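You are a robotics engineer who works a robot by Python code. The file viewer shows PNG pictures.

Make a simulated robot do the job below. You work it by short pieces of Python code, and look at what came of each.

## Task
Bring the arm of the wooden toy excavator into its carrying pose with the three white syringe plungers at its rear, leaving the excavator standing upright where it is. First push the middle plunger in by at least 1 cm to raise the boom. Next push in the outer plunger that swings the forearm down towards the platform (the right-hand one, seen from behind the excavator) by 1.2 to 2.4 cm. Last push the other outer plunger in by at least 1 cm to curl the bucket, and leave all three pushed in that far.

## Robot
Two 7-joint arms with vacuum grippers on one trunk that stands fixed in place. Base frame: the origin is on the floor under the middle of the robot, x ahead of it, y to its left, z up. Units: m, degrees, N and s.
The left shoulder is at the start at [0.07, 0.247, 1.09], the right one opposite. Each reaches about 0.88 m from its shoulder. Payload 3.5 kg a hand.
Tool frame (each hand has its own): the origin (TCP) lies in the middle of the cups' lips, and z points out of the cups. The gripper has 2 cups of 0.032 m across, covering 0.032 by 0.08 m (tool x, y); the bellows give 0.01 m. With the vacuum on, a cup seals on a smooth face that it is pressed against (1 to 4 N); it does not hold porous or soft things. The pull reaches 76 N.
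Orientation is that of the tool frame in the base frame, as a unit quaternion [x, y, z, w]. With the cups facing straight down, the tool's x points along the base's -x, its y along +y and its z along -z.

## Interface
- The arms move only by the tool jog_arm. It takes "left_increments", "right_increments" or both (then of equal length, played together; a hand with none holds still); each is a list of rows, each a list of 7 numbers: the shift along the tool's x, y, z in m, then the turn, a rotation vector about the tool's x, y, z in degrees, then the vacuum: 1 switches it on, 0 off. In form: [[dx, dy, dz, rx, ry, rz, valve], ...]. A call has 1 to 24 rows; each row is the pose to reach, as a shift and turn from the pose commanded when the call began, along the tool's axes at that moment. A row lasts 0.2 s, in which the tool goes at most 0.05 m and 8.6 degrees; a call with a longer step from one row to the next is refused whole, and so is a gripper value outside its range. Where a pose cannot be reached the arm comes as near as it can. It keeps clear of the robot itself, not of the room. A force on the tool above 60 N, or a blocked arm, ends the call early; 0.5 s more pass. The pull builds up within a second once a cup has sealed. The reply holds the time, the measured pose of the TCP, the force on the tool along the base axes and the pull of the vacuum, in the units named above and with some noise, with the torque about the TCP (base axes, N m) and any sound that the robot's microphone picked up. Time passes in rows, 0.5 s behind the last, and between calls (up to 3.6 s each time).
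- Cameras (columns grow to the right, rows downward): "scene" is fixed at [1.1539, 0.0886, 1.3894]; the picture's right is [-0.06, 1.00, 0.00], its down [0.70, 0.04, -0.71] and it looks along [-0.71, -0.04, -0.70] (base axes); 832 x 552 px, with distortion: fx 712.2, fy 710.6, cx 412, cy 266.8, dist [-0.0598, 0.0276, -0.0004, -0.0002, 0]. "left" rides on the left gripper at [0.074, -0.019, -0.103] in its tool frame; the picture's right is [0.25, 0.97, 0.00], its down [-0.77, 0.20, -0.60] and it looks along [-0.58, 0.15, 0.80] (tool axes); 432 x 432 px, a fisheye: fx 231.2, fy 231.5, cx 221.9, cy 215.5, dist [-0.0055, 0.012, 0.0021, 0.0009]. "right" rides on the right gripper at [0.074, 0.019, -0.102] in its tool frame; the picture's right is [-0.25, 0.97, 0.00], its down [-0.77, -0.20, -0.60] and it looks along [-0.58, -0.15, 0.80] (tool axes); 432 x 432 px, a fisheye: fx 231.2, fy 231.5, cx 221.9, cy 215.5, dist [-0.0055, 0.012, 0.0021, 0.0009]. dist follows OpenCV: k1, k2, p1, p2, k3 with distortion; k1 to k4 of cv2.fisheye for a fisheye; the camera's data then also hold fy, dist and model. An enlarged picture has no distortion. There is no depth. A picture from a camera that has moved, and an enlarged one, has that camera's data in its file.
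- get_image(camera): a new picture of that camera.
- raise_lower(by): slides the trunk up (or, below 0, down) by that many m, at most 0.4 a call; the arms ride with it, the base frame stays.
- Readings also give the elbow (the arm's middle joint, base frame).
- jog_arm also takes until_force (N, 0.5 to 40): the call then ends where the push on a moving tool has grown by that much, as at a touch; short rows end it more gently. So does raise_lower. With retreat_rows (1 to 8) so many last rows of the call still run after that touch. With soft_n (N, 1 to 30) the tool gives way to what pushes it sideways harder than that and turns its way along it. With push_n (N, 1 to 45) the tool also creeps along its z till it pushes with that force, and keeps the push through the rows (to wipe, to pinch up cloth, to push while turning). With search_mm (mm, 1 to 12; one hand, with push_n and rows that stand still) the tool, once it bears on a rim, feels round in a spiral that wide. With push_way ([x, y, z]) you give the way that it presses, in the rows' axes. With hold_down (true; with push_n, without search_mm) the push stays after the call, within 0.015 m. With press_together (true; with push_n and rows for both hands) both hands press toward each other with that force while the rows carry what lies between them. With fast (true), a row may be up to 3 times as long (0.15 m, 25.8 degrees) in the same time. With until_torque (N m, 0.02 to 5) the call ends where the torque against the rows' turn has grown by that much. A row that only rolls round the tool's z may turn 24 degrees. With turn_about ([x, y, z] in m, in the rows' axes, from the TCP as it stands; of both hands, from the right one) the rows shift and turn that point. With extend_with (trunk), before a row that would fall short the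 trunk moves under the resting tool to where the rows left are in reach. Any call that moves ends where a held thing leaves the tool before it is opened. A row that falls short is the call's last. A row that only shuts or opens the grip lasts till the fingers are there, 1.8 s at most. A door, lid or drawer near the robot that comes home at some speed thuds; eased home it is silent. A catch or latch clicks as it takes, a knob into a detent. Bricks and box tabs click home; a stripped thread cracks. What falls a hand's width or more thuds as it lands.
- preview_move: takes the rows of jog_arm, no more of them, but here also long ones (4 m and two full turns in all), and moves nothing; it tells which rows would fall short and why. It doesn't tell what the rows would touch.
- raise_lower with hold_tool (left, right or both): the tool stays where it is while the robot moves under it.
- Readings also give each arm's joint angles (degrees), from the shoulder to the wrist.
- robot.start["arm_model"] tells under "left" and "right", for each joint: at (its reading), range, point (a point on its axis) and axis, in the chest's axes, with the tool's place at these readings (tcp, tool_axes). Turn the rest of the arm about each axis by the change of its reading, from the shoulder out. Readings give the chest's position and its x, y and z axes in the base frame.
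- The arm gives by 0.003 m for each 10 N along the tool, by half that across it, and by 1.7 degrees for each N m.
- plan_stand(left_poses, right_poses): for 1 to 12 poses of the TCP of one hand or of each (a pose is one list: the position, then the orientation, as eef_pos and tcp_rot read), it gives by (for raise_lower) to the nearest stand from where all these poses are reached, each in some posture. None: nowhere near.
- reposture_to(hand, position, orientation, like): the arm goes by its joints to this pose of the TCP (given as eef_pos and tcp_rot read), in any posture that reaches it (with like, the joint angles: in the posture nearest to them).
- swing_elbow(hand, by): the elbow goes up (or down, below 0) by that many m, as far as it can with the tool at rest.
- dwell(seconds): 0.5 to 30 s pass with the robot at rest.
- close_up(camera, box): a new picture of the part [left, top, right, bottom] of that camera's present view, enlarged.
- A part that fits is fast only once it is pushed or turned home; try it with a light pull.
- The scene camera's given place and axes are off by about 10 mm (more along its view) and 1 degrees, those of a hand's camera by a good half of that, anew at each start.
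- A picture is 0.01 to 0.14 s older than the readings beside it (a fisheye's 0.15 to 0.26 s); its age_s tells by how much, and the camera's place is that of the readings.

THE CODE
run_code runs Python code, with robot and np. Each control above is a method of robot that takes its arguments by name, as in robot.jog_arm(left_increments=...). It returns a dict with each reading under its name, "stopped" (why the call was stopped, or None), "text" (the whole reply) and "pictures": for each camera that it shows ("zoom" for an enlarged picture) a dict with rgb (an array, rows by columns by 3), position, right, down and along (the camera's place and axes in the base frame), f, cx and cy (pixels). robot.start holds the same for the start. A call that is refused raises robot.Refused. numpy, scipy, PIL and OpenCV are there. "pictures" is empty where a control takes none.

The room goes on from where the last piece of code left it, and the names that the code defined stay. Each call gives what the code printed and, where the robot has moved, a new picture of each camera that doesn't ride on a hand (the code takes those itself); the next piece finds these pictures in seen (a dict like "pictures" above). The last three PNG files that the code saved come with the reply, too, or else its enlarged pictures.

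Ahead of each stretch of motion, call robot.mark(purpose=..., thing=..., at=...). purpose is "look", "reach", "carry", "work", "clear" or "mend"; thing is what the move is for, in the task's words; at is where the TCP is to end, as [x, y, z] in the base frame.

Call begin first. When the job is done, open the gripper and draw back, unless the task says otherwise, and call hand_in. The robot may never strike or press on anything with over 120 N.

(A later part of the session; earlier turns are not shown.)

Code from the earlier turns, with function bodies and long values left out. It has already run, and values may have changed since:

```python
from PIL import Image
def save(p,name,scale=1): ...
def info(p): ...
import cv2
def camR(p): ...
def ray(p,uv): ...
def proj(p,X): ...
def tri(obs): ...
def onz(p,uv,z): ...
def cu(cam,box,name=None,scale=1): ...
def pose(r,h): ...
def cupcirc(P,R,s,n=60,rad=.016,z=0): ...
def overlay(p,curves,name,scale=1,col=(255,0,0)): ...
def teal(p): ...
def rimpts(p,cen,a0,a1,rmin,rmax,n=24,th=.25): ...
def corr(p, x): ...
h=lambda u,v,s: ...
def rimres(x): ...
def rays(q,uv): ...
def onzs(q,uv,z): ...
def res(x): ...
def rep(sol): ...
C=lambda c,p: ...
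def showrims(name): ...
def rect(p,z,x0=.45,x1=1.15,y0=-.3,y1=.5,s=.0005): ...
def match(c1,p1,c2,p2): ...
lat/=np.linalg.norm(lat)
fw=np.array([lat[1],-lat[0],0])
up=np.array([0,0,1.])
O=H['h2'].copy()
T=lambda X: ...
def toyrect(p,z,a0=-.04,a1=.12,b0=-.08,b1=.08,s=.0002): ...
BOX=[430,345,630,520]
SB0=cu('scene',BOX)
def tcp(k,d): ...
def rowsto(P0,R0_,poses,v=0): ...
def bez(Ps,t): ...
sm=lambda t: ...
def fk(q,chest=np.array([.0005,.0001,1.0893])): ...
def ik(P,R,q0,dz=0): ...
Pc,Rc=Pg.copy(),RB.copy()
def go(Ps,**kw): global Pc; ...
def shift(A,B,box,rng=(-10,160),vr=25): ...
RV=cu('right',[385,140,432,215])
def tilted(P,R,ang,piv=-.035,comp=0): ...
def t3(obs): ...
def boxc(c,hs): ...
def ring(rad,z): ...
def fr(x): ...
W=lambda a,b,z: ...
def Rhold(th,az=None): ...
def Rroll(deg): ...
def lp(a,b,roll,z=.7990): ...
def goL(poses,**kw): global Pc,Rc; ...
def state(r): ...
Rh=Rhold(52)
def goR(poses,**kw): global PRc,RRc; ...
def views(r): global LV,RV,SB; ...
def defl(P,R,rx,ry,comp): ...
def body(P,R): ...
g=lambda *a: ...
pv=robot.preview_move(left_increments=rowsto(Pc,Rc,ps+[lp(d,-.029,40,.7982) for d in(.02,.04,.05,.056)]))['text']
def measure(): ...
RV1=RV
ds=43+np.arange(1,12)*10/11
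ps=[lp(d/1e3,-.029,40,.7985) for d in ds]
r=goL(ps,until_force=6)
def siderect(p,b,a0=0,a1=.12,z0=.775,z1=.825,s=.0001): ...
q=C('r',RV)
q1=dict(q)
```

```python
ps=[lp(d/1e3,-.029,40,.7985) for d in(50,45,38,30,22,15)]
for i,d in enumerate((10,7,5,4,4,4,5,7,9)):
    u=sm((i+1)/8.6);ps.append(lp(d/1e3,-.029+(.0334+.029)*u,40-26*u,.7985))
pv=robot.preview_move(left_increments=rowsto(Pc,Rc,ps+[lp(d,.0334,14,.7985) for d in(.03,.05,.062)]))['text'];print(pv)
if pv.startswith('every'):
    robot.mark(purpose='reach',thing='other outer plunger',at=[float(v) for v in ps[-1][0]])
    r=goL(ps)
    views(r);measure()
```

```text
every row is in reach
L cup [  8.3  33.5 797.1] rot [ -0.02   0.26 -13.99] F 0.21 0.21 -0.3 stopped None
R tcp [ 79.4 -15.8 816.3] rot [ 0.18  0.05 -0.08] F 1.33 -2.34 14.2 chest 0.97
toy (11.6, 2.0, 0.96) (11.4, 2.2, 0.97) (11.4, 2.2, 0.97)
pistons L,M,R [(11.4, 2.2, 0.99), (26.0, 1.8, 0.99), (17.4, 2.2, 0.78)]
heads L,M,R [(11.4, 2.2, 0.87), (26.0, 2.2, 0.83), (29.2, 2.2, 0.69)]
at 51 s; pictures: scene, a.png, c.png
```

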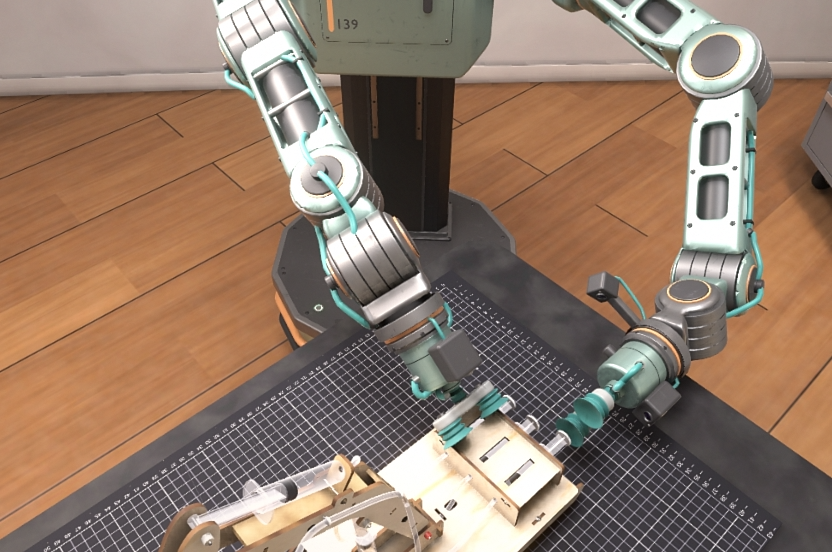

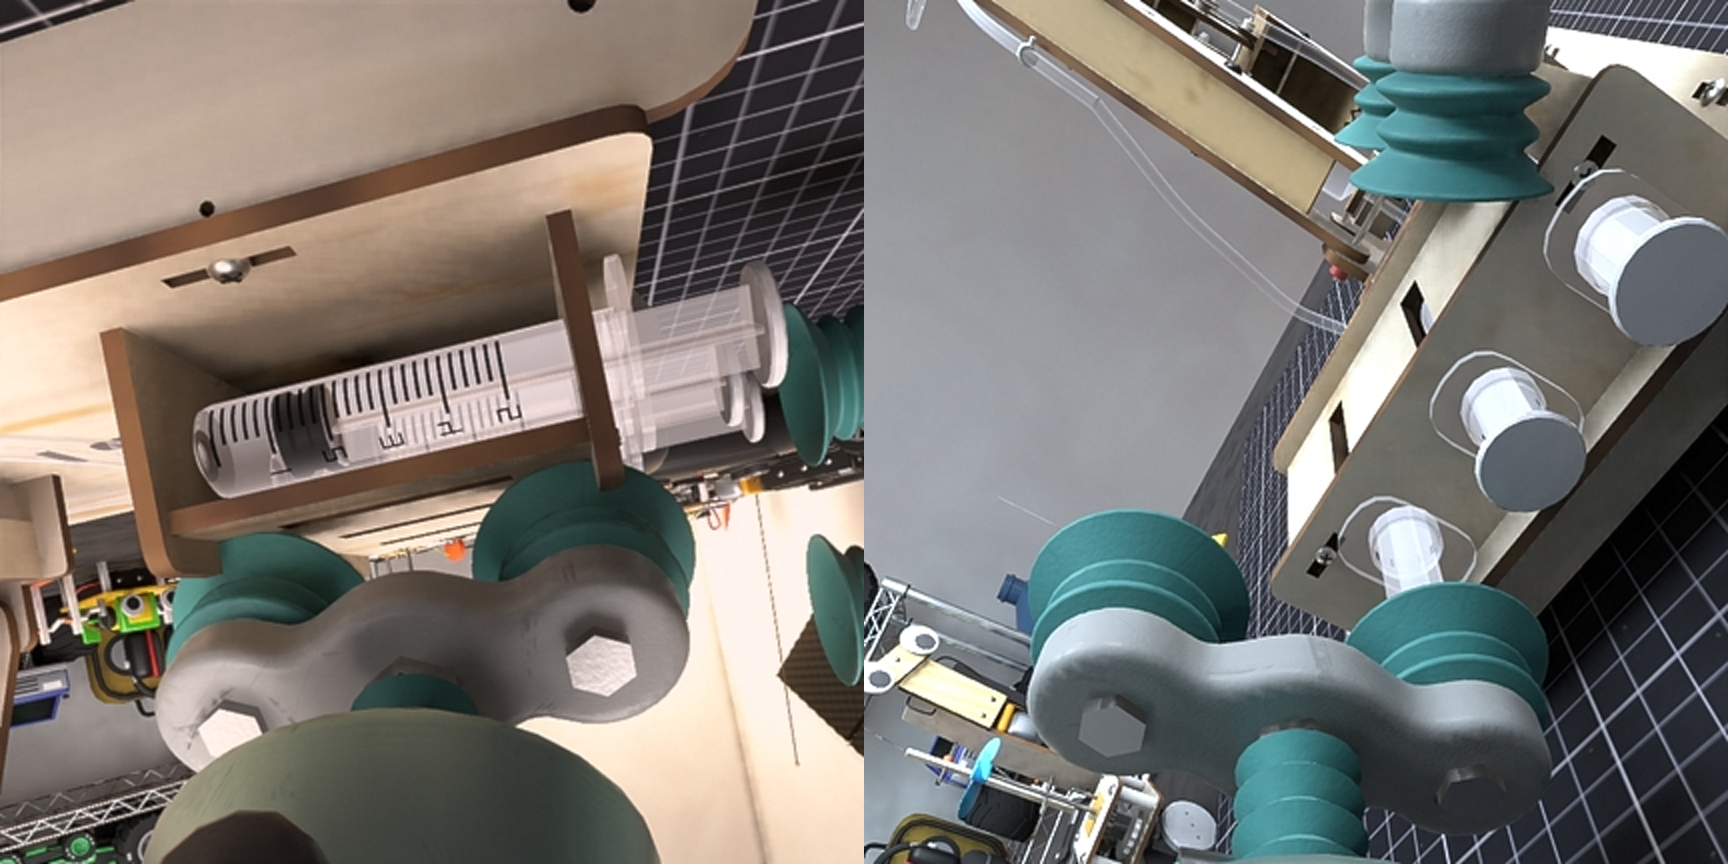

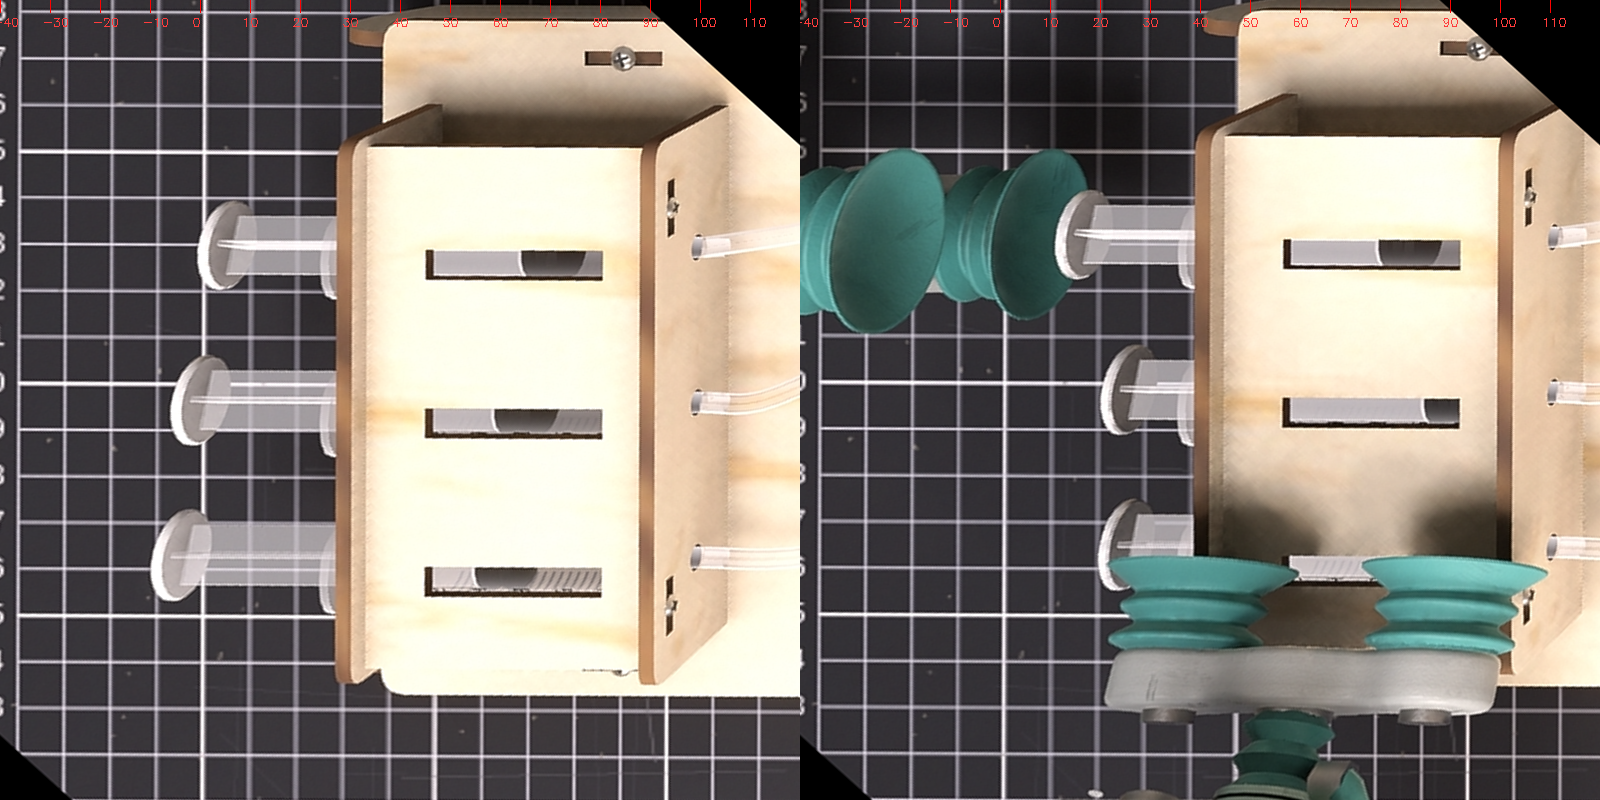

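```python
RF2=robot.get_image(camera='right')['pictures']['right']
ds=[13.5,18.5,23.5,28,32,35.5,38.5,40.5,42.2,43.6,44.8,45.9,47,48,49,50,51,52,53,54,55,56,57,58]
ps=[lp(d/1e3,.0334,14,.7987) for d in ds]
robot.mark(purpose='work',thing='other outer plunger',at=[float(v) for v in ps[-1][0]])
r=goL(ps,until_force=14)
views(r);measure()
RF3=robot.get_image(camera='right')['pictures']['right']
Image.fromarray(np.hstack([overlay(RF2,[],None,2),overlay(RF3,[],None,2)])).save('b.png')
```

```text
L cup [ 53.8  33.6 800.5] rot [ -0.31  -0.08 -14.04] F -7.71 -0.32 0.1 stopped None
R tcp [ 79.6 -16.1 816.1] rot [ 0.2  -0.09 -0.14] F 3.02 -3.48 14.1 chest 0.9698
toy (11.8, 2.4, 0.97) (11.8, 2.4, 0.97) (11.6, 2.4, 0.97)
pistons L,M,R [(24.2, 2.4, 0.99), (26.0, 2.2, 1.0), (17.4, 1.8, 0.69)]
heads L,M,R [(15.8, 5.0, 0.4), (26.0, 2.6, 0.82), (29.6, 2.6, 0.69)]
at 56 s; pictures: scene, a.png, c.png, b.png
```

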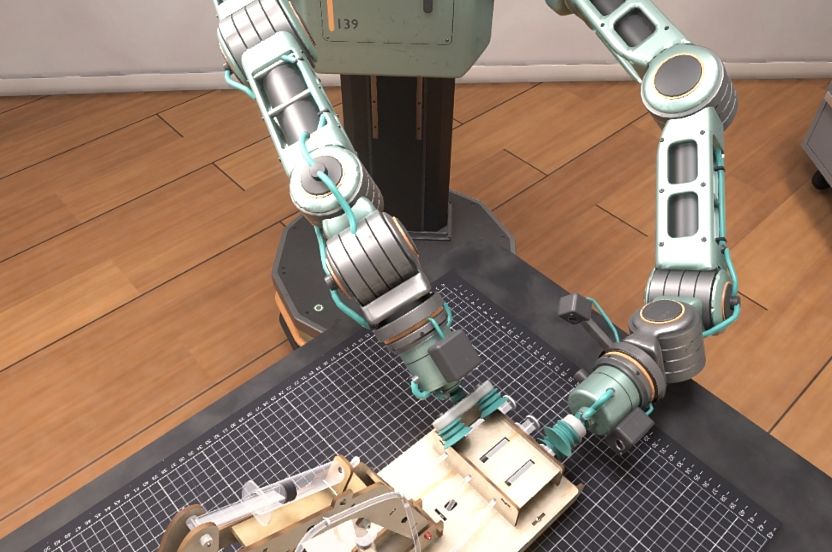

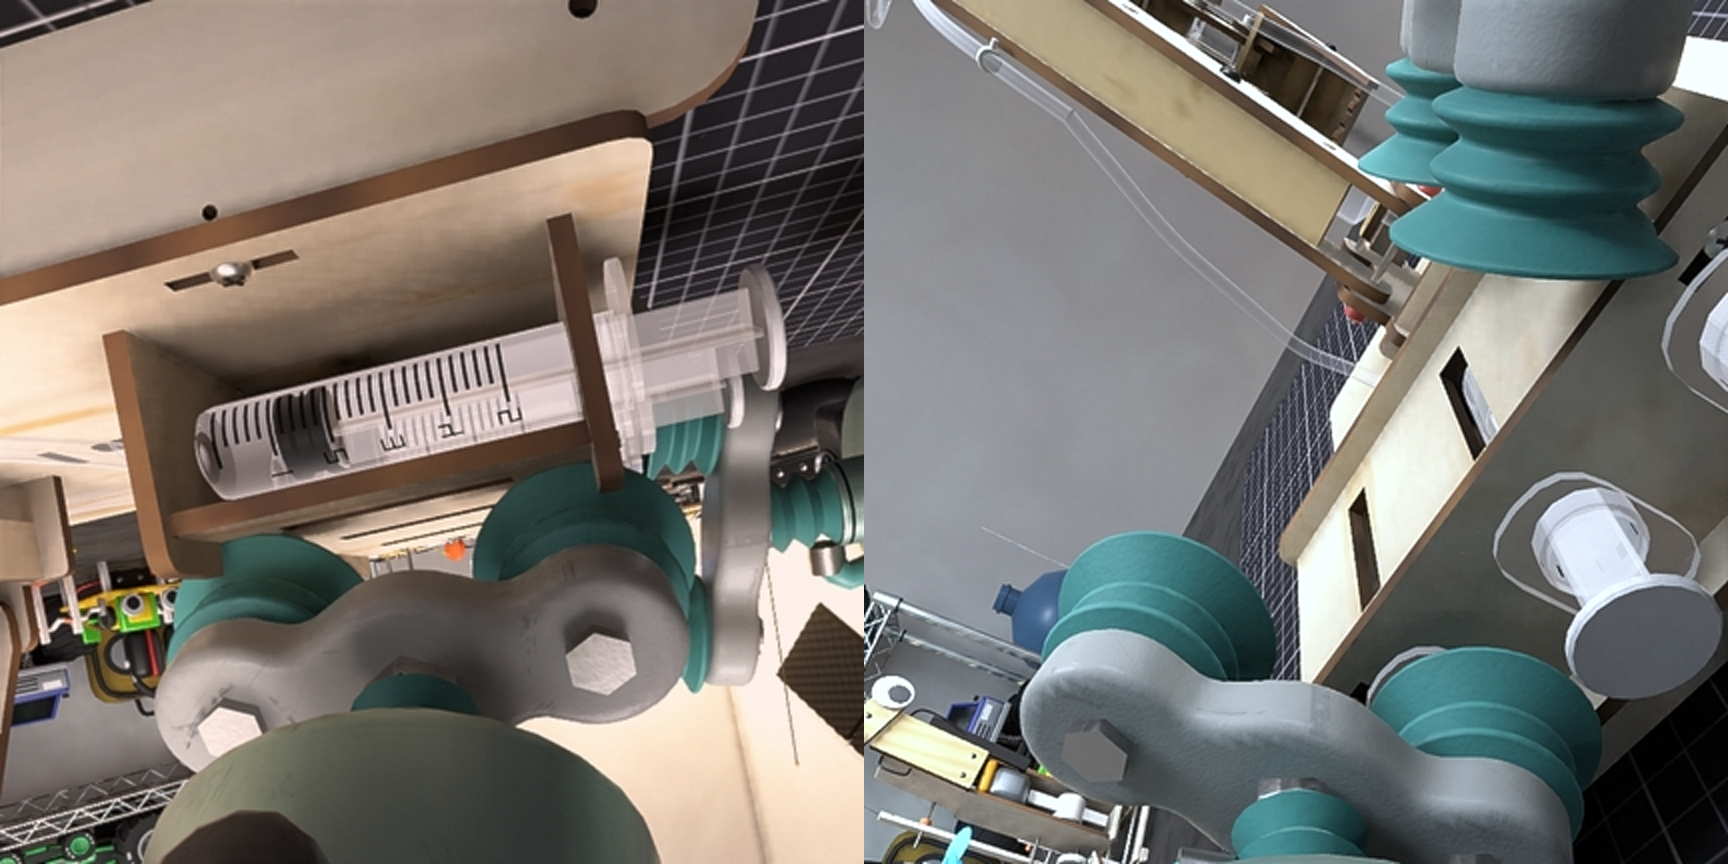

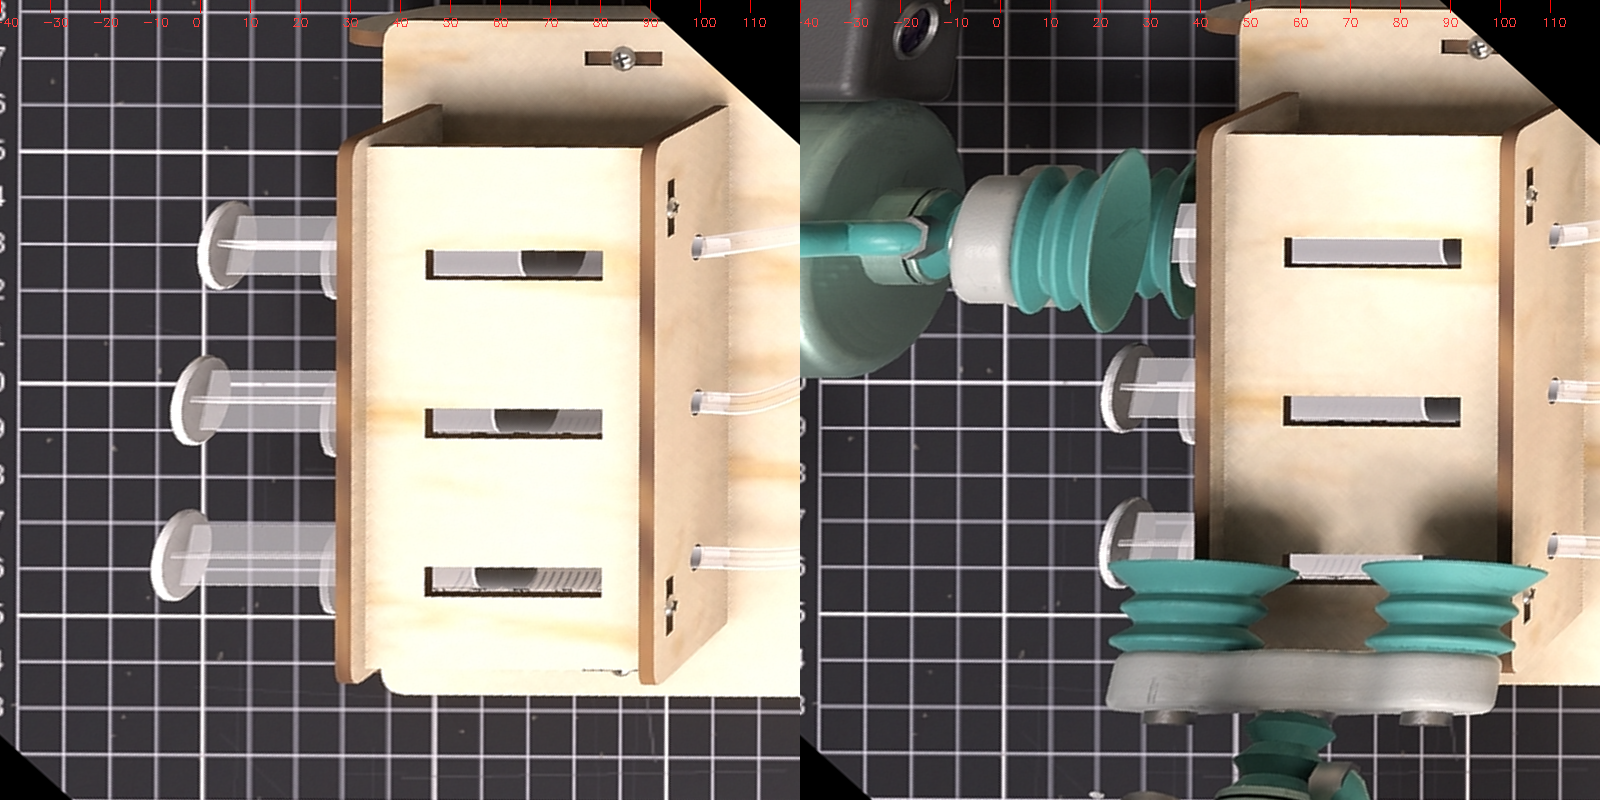

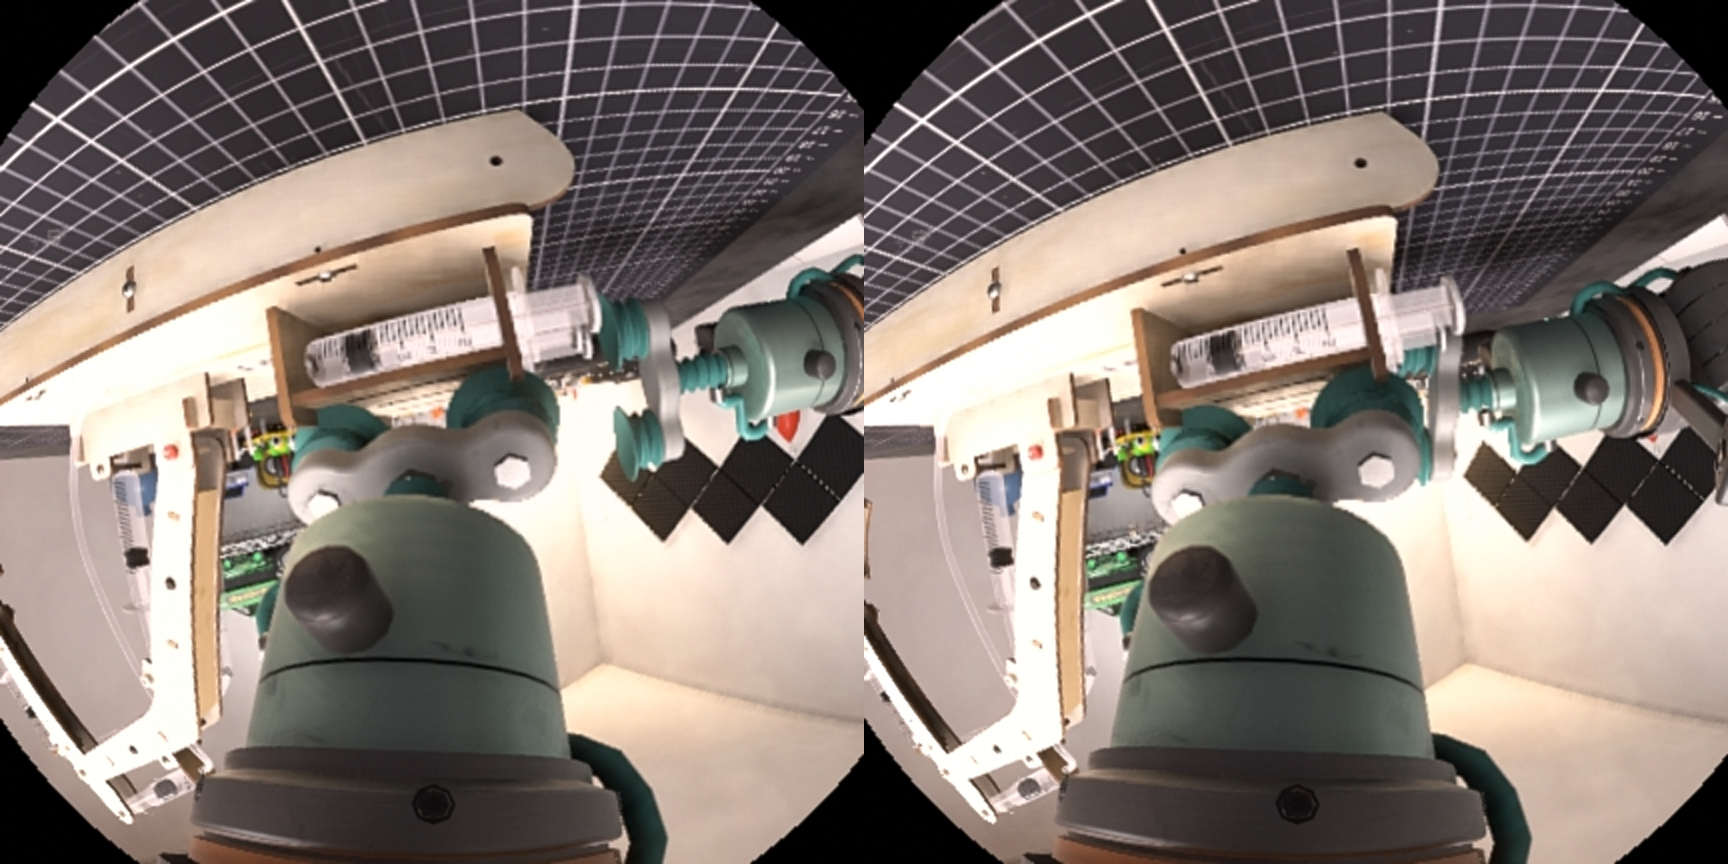

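```python
ps=[lp(d/1e3,.0334,14,.7987+z/1e3) for d,z in((55,0),(50,0),(43,0),(34,0),(24,0),(12,0),(-2,2),(-18,8),(-34,18),(-48,31),(-59,44),(-66,54),(-69,59))]
robot.mark(purpose='clear',thing='other outer plunger',at=[float(v) for v in ps[-1][0]])
r=goL(ps)
SB=cu('scene',BOX);measure()
PRc=pose(r,'right')[0]
ps=[(PRc+(-fw*.0125-lat*.003)*sm(i/9),Rh) for i in range(1,10)]
robot.mark(purpose='mend',thing='wooden toy excavator',at=[float(v) for v in ps[-1][0]])
r=goR(ps,push_n=12,push_way=[float(v) for v in Rh.T@(-up)])
views(r);measure()
```

```text
L cup [-70.8  30.9 857.3] rot [ -0.13  -0.   -14.03] F -0.49 0.5 -1.1 stopped None
R tcp [ 79.6 -16.  816.1] rot [ 0.2  -0.09 -0.14] F 1.25 -3.97 14.6 chest 0.9708
toy (11.8, 2.6, 0.97) (11.8, 2.6, 0.98) (11.6, 2.6, 0.97)
pistons L,M,R [(24.4, 2.2, 1.0), (26.0, 2.2, 0.99), (17.4, 2.0, 0.66)]
heads L,M,R [(24.4, 2.6, 0.85), (26.0, 2.8, 0.82), (29.6, 2.8, 0.68)]
L cup [-70.2  32.7 856.3] rot [ -0.13  -0.   -14.03] F 0.57 -0.0 0.5 stopped None
R tcp [ 70.2 -17.6 817.2] rot [ 0.09 -0.07  0.21] F 6.79 1.24 10.2 chest 0.9704
toy (4.6, 1.2, 0.96) (4.4, 1.8, 0.98) (3.8, 1.8, 0.96)
pistons L,M,R [(17.2, 1.0, 0.99), (17.6, 1.4, 1.0), (21.4, 2.4, 0.82)]
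heads L,M,R [(17.2, 2.4, 0.84), (17.6, 2.4, 0.87), (21.4, 2.4, 0.75)]
at 61 s; pictures: scene, a.png, c.png
```

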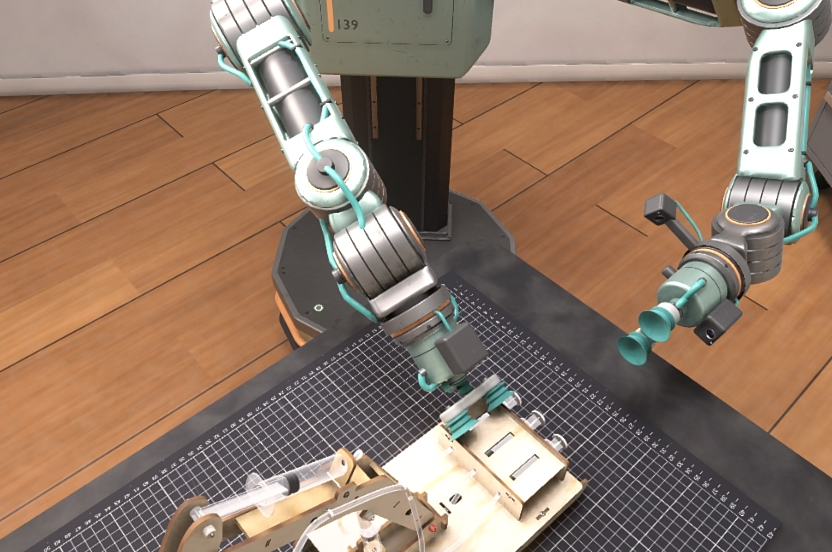

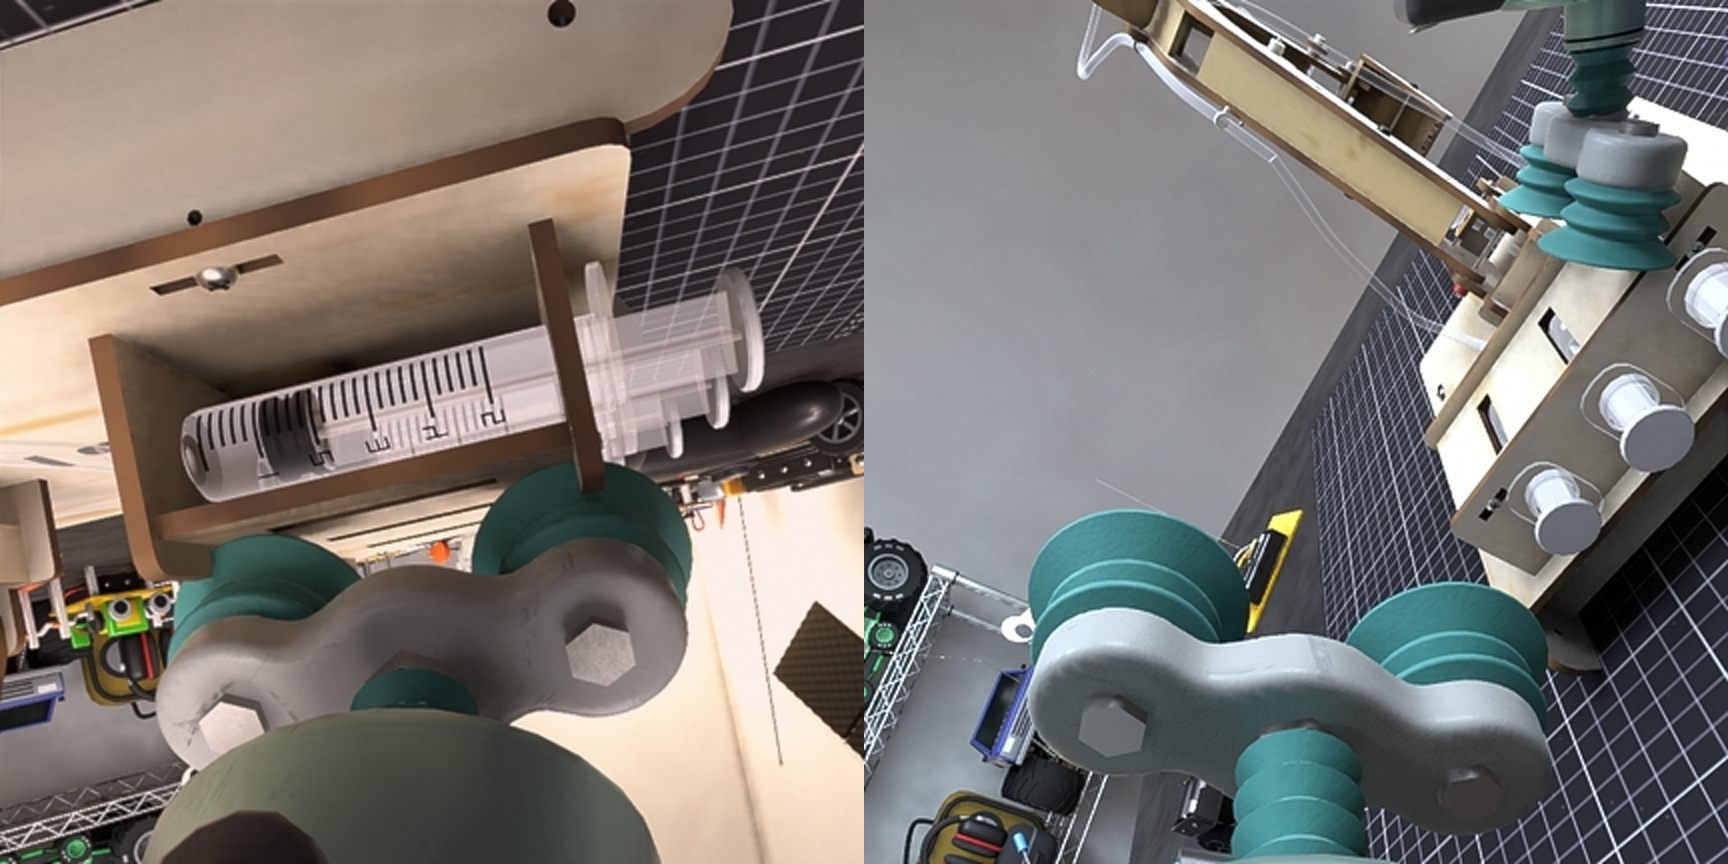

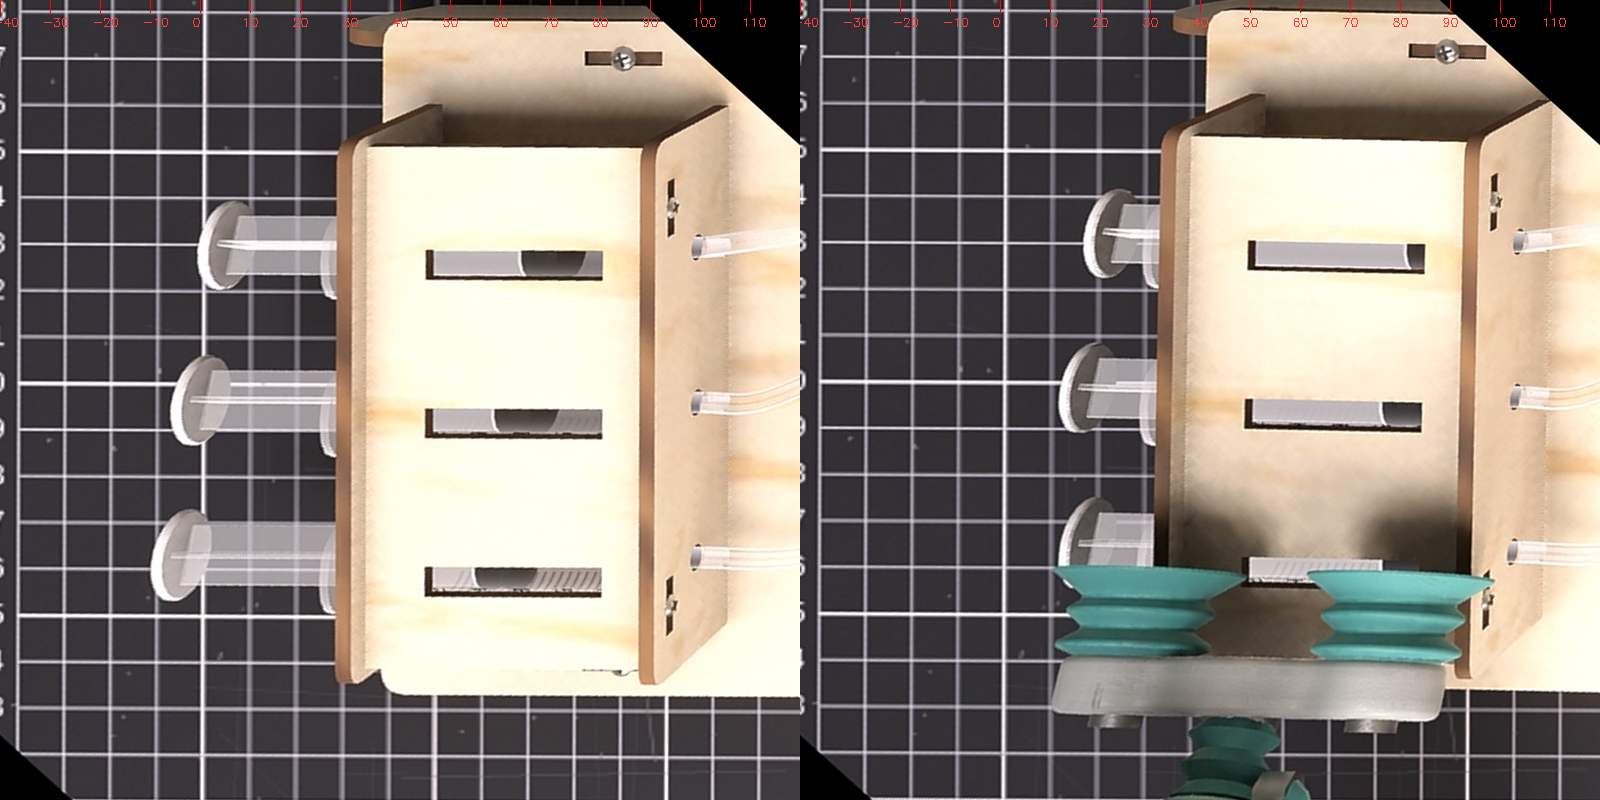

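```python
offs=[(0,2.5),(-1.5,5.5),(-4,9),(-7,13),(-10,18),(-14,25),(-21,35),(-32,47),(-46,59),(-62,70),(-77,79),(-89,86),(-97,90),(-100,92)]
ps=[(PRc+lat*a/1e3+up*b/1e3,Rh) for a,b in offs]
robot.mark(purpose='clear',thing='wooden toy excavator',at=[float(v) for v in ps[-1][0]])
r=goR(ps);print(r['text'])
SB=cu('scene',BOX);measure()
A=toyrect(C('s',SB0),.7987);B=toyrect(C('s',SB),.7987)
print('slot R',shift(A,B,(415,556,445,606),(-20,90)))
Image.fromarray(np.hstack([A,B])).save('c.png')
Image.fromarray(np.hstack([overlay(robot.get_image(camera=c)['pictures'][c],[],None,2) for c in('right','left')])).save('b.png')
```

```text
L cup [-70.5  33.9 856.7] rot [ -0.19  -0.   -14.18] F 0.07 -0.5 0.3 stopped None
R tcp [  66.8 -116.9  903.8] rot [ 0.07 -0.03 -0.07] F -0.07 0.35 -0.1 chest 0.97
clock: 64.4
left_eef_pos: [0.7367, 0.2831, 0.88]
left_tcp_rot: [0.351, -0.615, 0.68, -0.189]
left_ft_force: [-0.3, -0.4, 0.3]
left_ft_torque: [0.02, 0.01, 0.02]
left_pull: 0.1
left_joint angles: [105.1, 47.7, 38.9, 77.4, -41.4, -13.0, 32.4]
left_elbow: [0.3219, 0.4978, 1.0126]
right_eef_pos: [0.7239, 0.0752, 0.9038]
right_tcp_rot: [-0.346, 0.829, 0.168, 0.405]
right_ft_force: [0.2, 0.3, -0.1]
right_ft_torque: [0.02, -0.03, 0.03]
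right_pull: 0.1
right_joint angles: [128.0, -5.7, 28.3, 73.4, -5.4, -9.9, -27.8]
right_elbow: [0.364, -0.1987, 1.1671]
right joints allow a turn about the tool's z of: [280.0, -80.0]
trunk travel left (down, up): [-0.466, 0.374]
chest position: [0.0, -0.0007, 0.97]
chest axes: [[1.0, 0.0, -0.0001], [0.0, 1.0, -0.0001], [0.0001, 0.0001, 1.0]]
toy (3.4, 1.4, 0.95) (3.0, 2.4, 0.97) (2.4, 2.4, 0.98)
pistons L,M,R [(15.8, 1.4, 1.0), (14.6, 1.6, 0.99), (19.6, 1.8, 0.98)]
heads L,M,R [(15.8, 3.0, 0.86), (14.6, 3.2, 0.89), (19.6, 3.0, 0.82)]
slot R (np.float64(1.6), np.float64(2.4), 0.98)
at 64 s; pictures: scene, c.png, b.png
```

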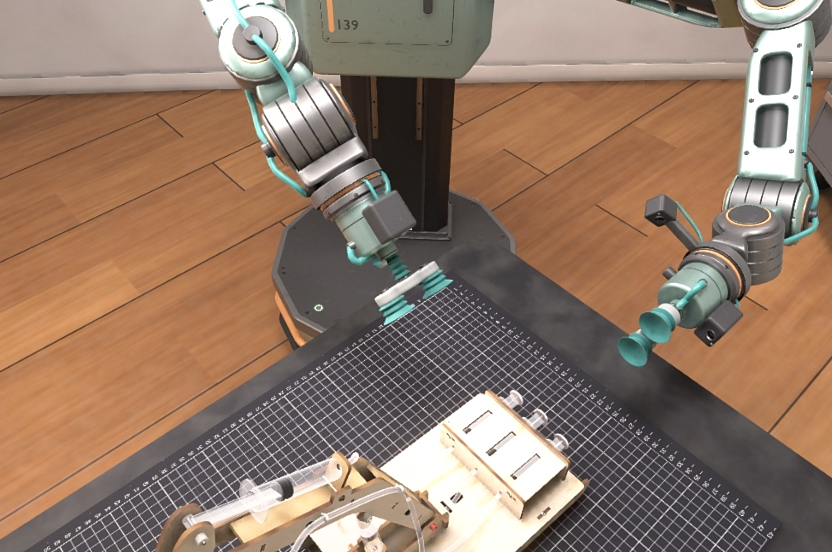

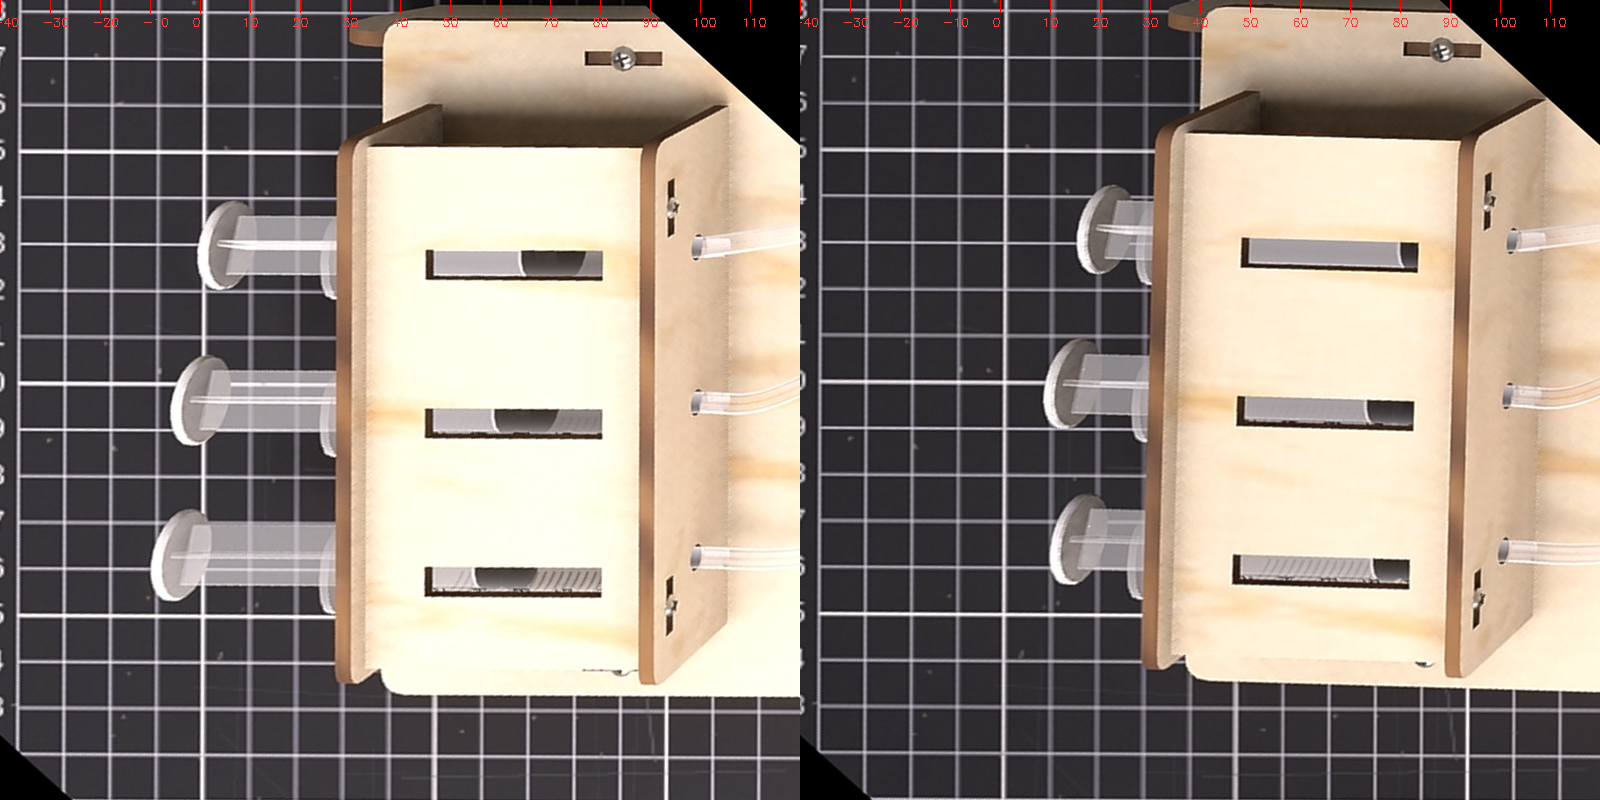

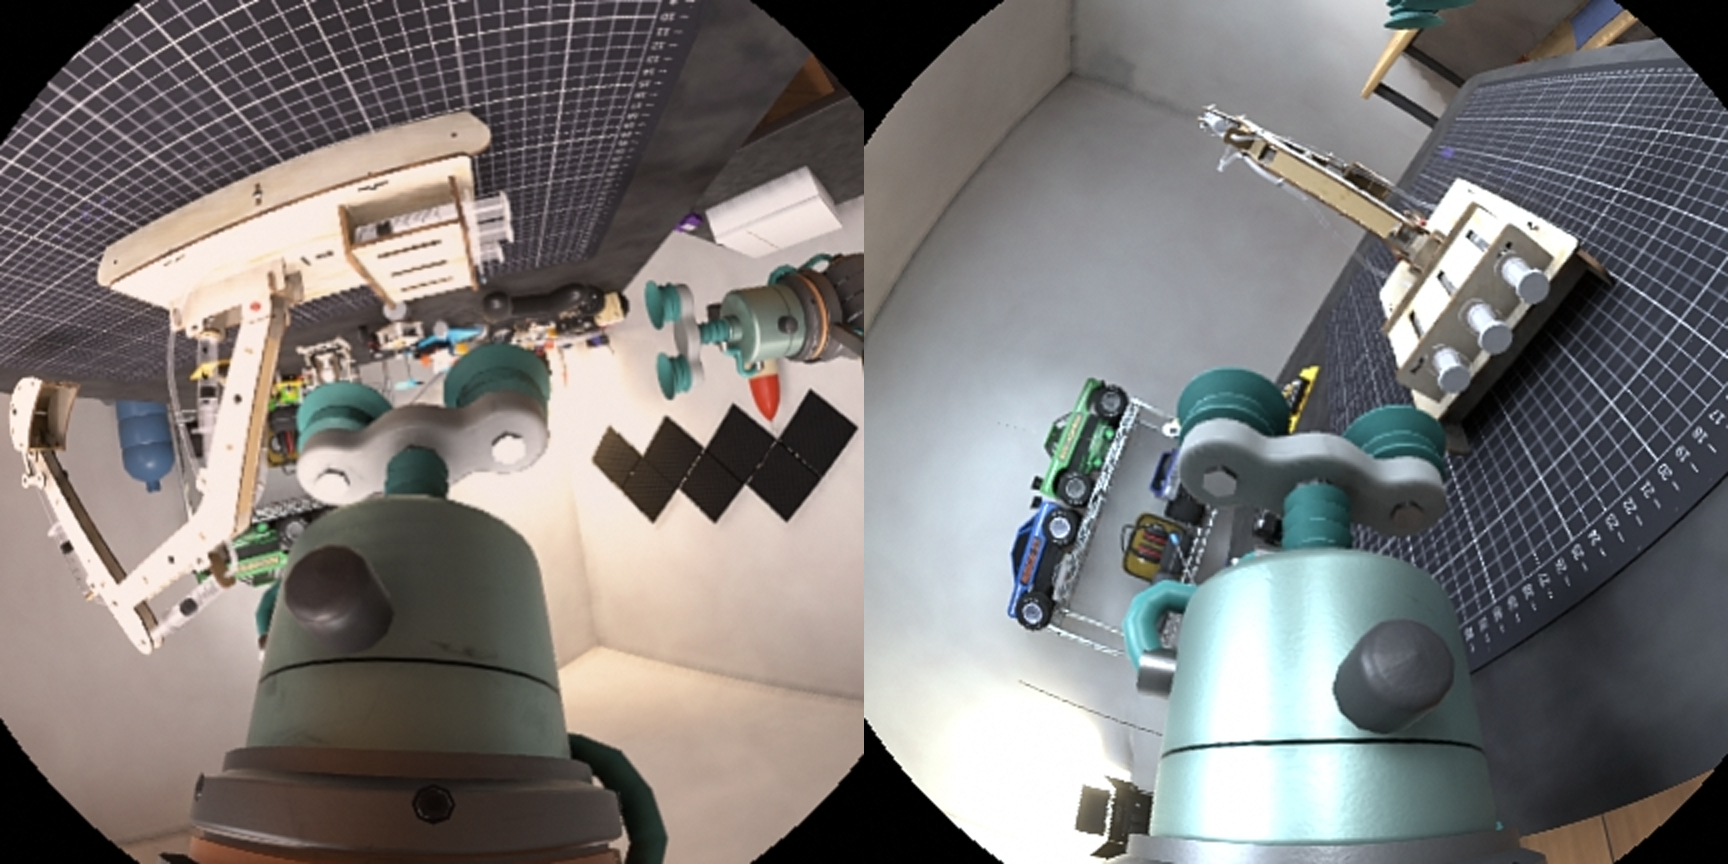

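```python
def fine(A,B,box,rng=(-20,160),vr=20):
    x0,y0,x1,y1=box;t=A[y0:y1,x0:x1].astype(np.float32);s=B[y0-vr:y1+vr,x0+rng[0]:x1+rng[1]].astype(np.float32)
    m=cv2.matchTemplate(s,t,cv2.TM_CCOEFF_NORMED);k,l=np.unravel_index(m.argmax(),m.shape)
    return (l+.5*(m[k,l-1]-m[k,l+1])/(m[k,l-1]-2*m[k,l]+m[k,l+1])+rng[0])*.2
def travel(S):
    B=toyrect(C('s',S),.7987)
    return [round(float(fine(A,B,p)-fine(A,B,s,(-20,90))),2) for p,s in(((505,254,535,272),(415,240,450,290)),((480,412,510,430),(415,398,450,448)),((460,571,490,589),(415,556,445,606)))]
print('before',travel(SB),travel(cu('scene',BOX)))
r=robot.dwell(seconds=1.0);print(r['clock'])
SB=cu('scene',BOX);print('after',travel(SB),travel(cu('scene',BOX)))
```

```text
before [12.72, 12.2, 18.05] [12.72, 12.2, 18.05]
65.4
after [12.72, 12.2, 18.05] [12.72, 12.2, 18.05]
at 65 s; pictures: scene, 163_zoom.png, 165_zoom.png, 166_zoom.png
```

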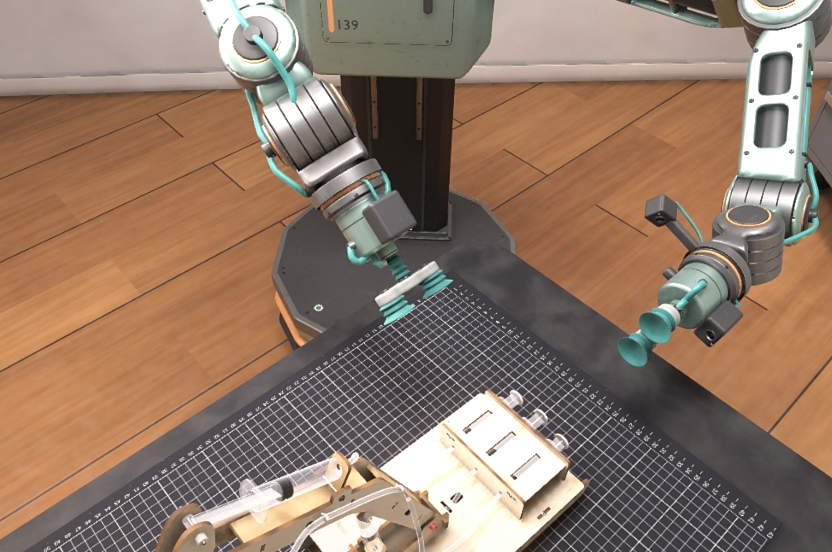

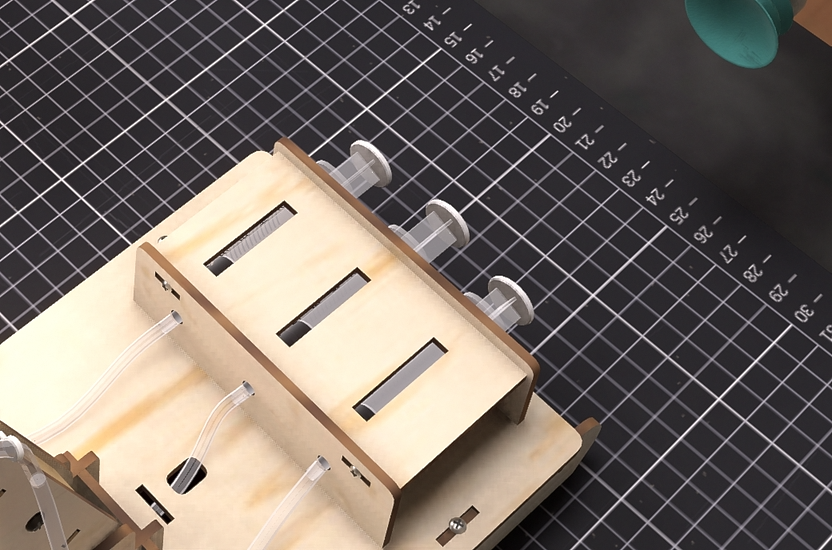

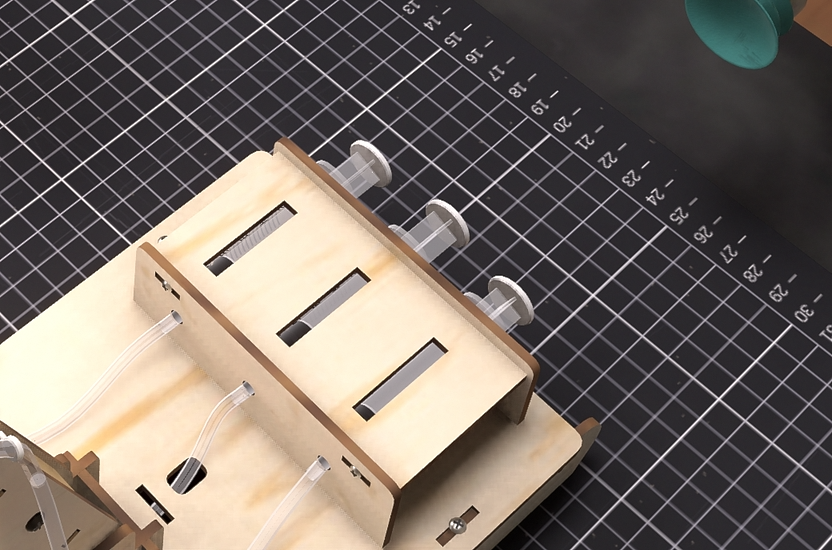

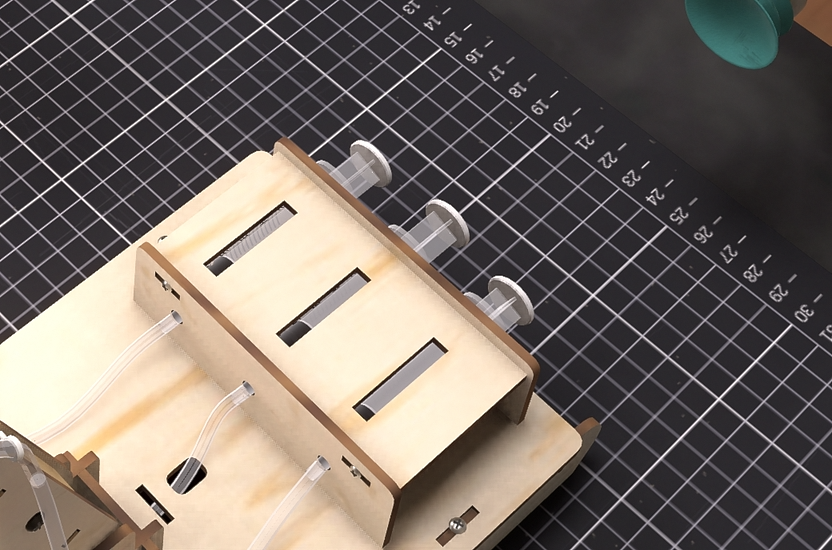

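Request:
hand_in()

```text
Handed in.
```

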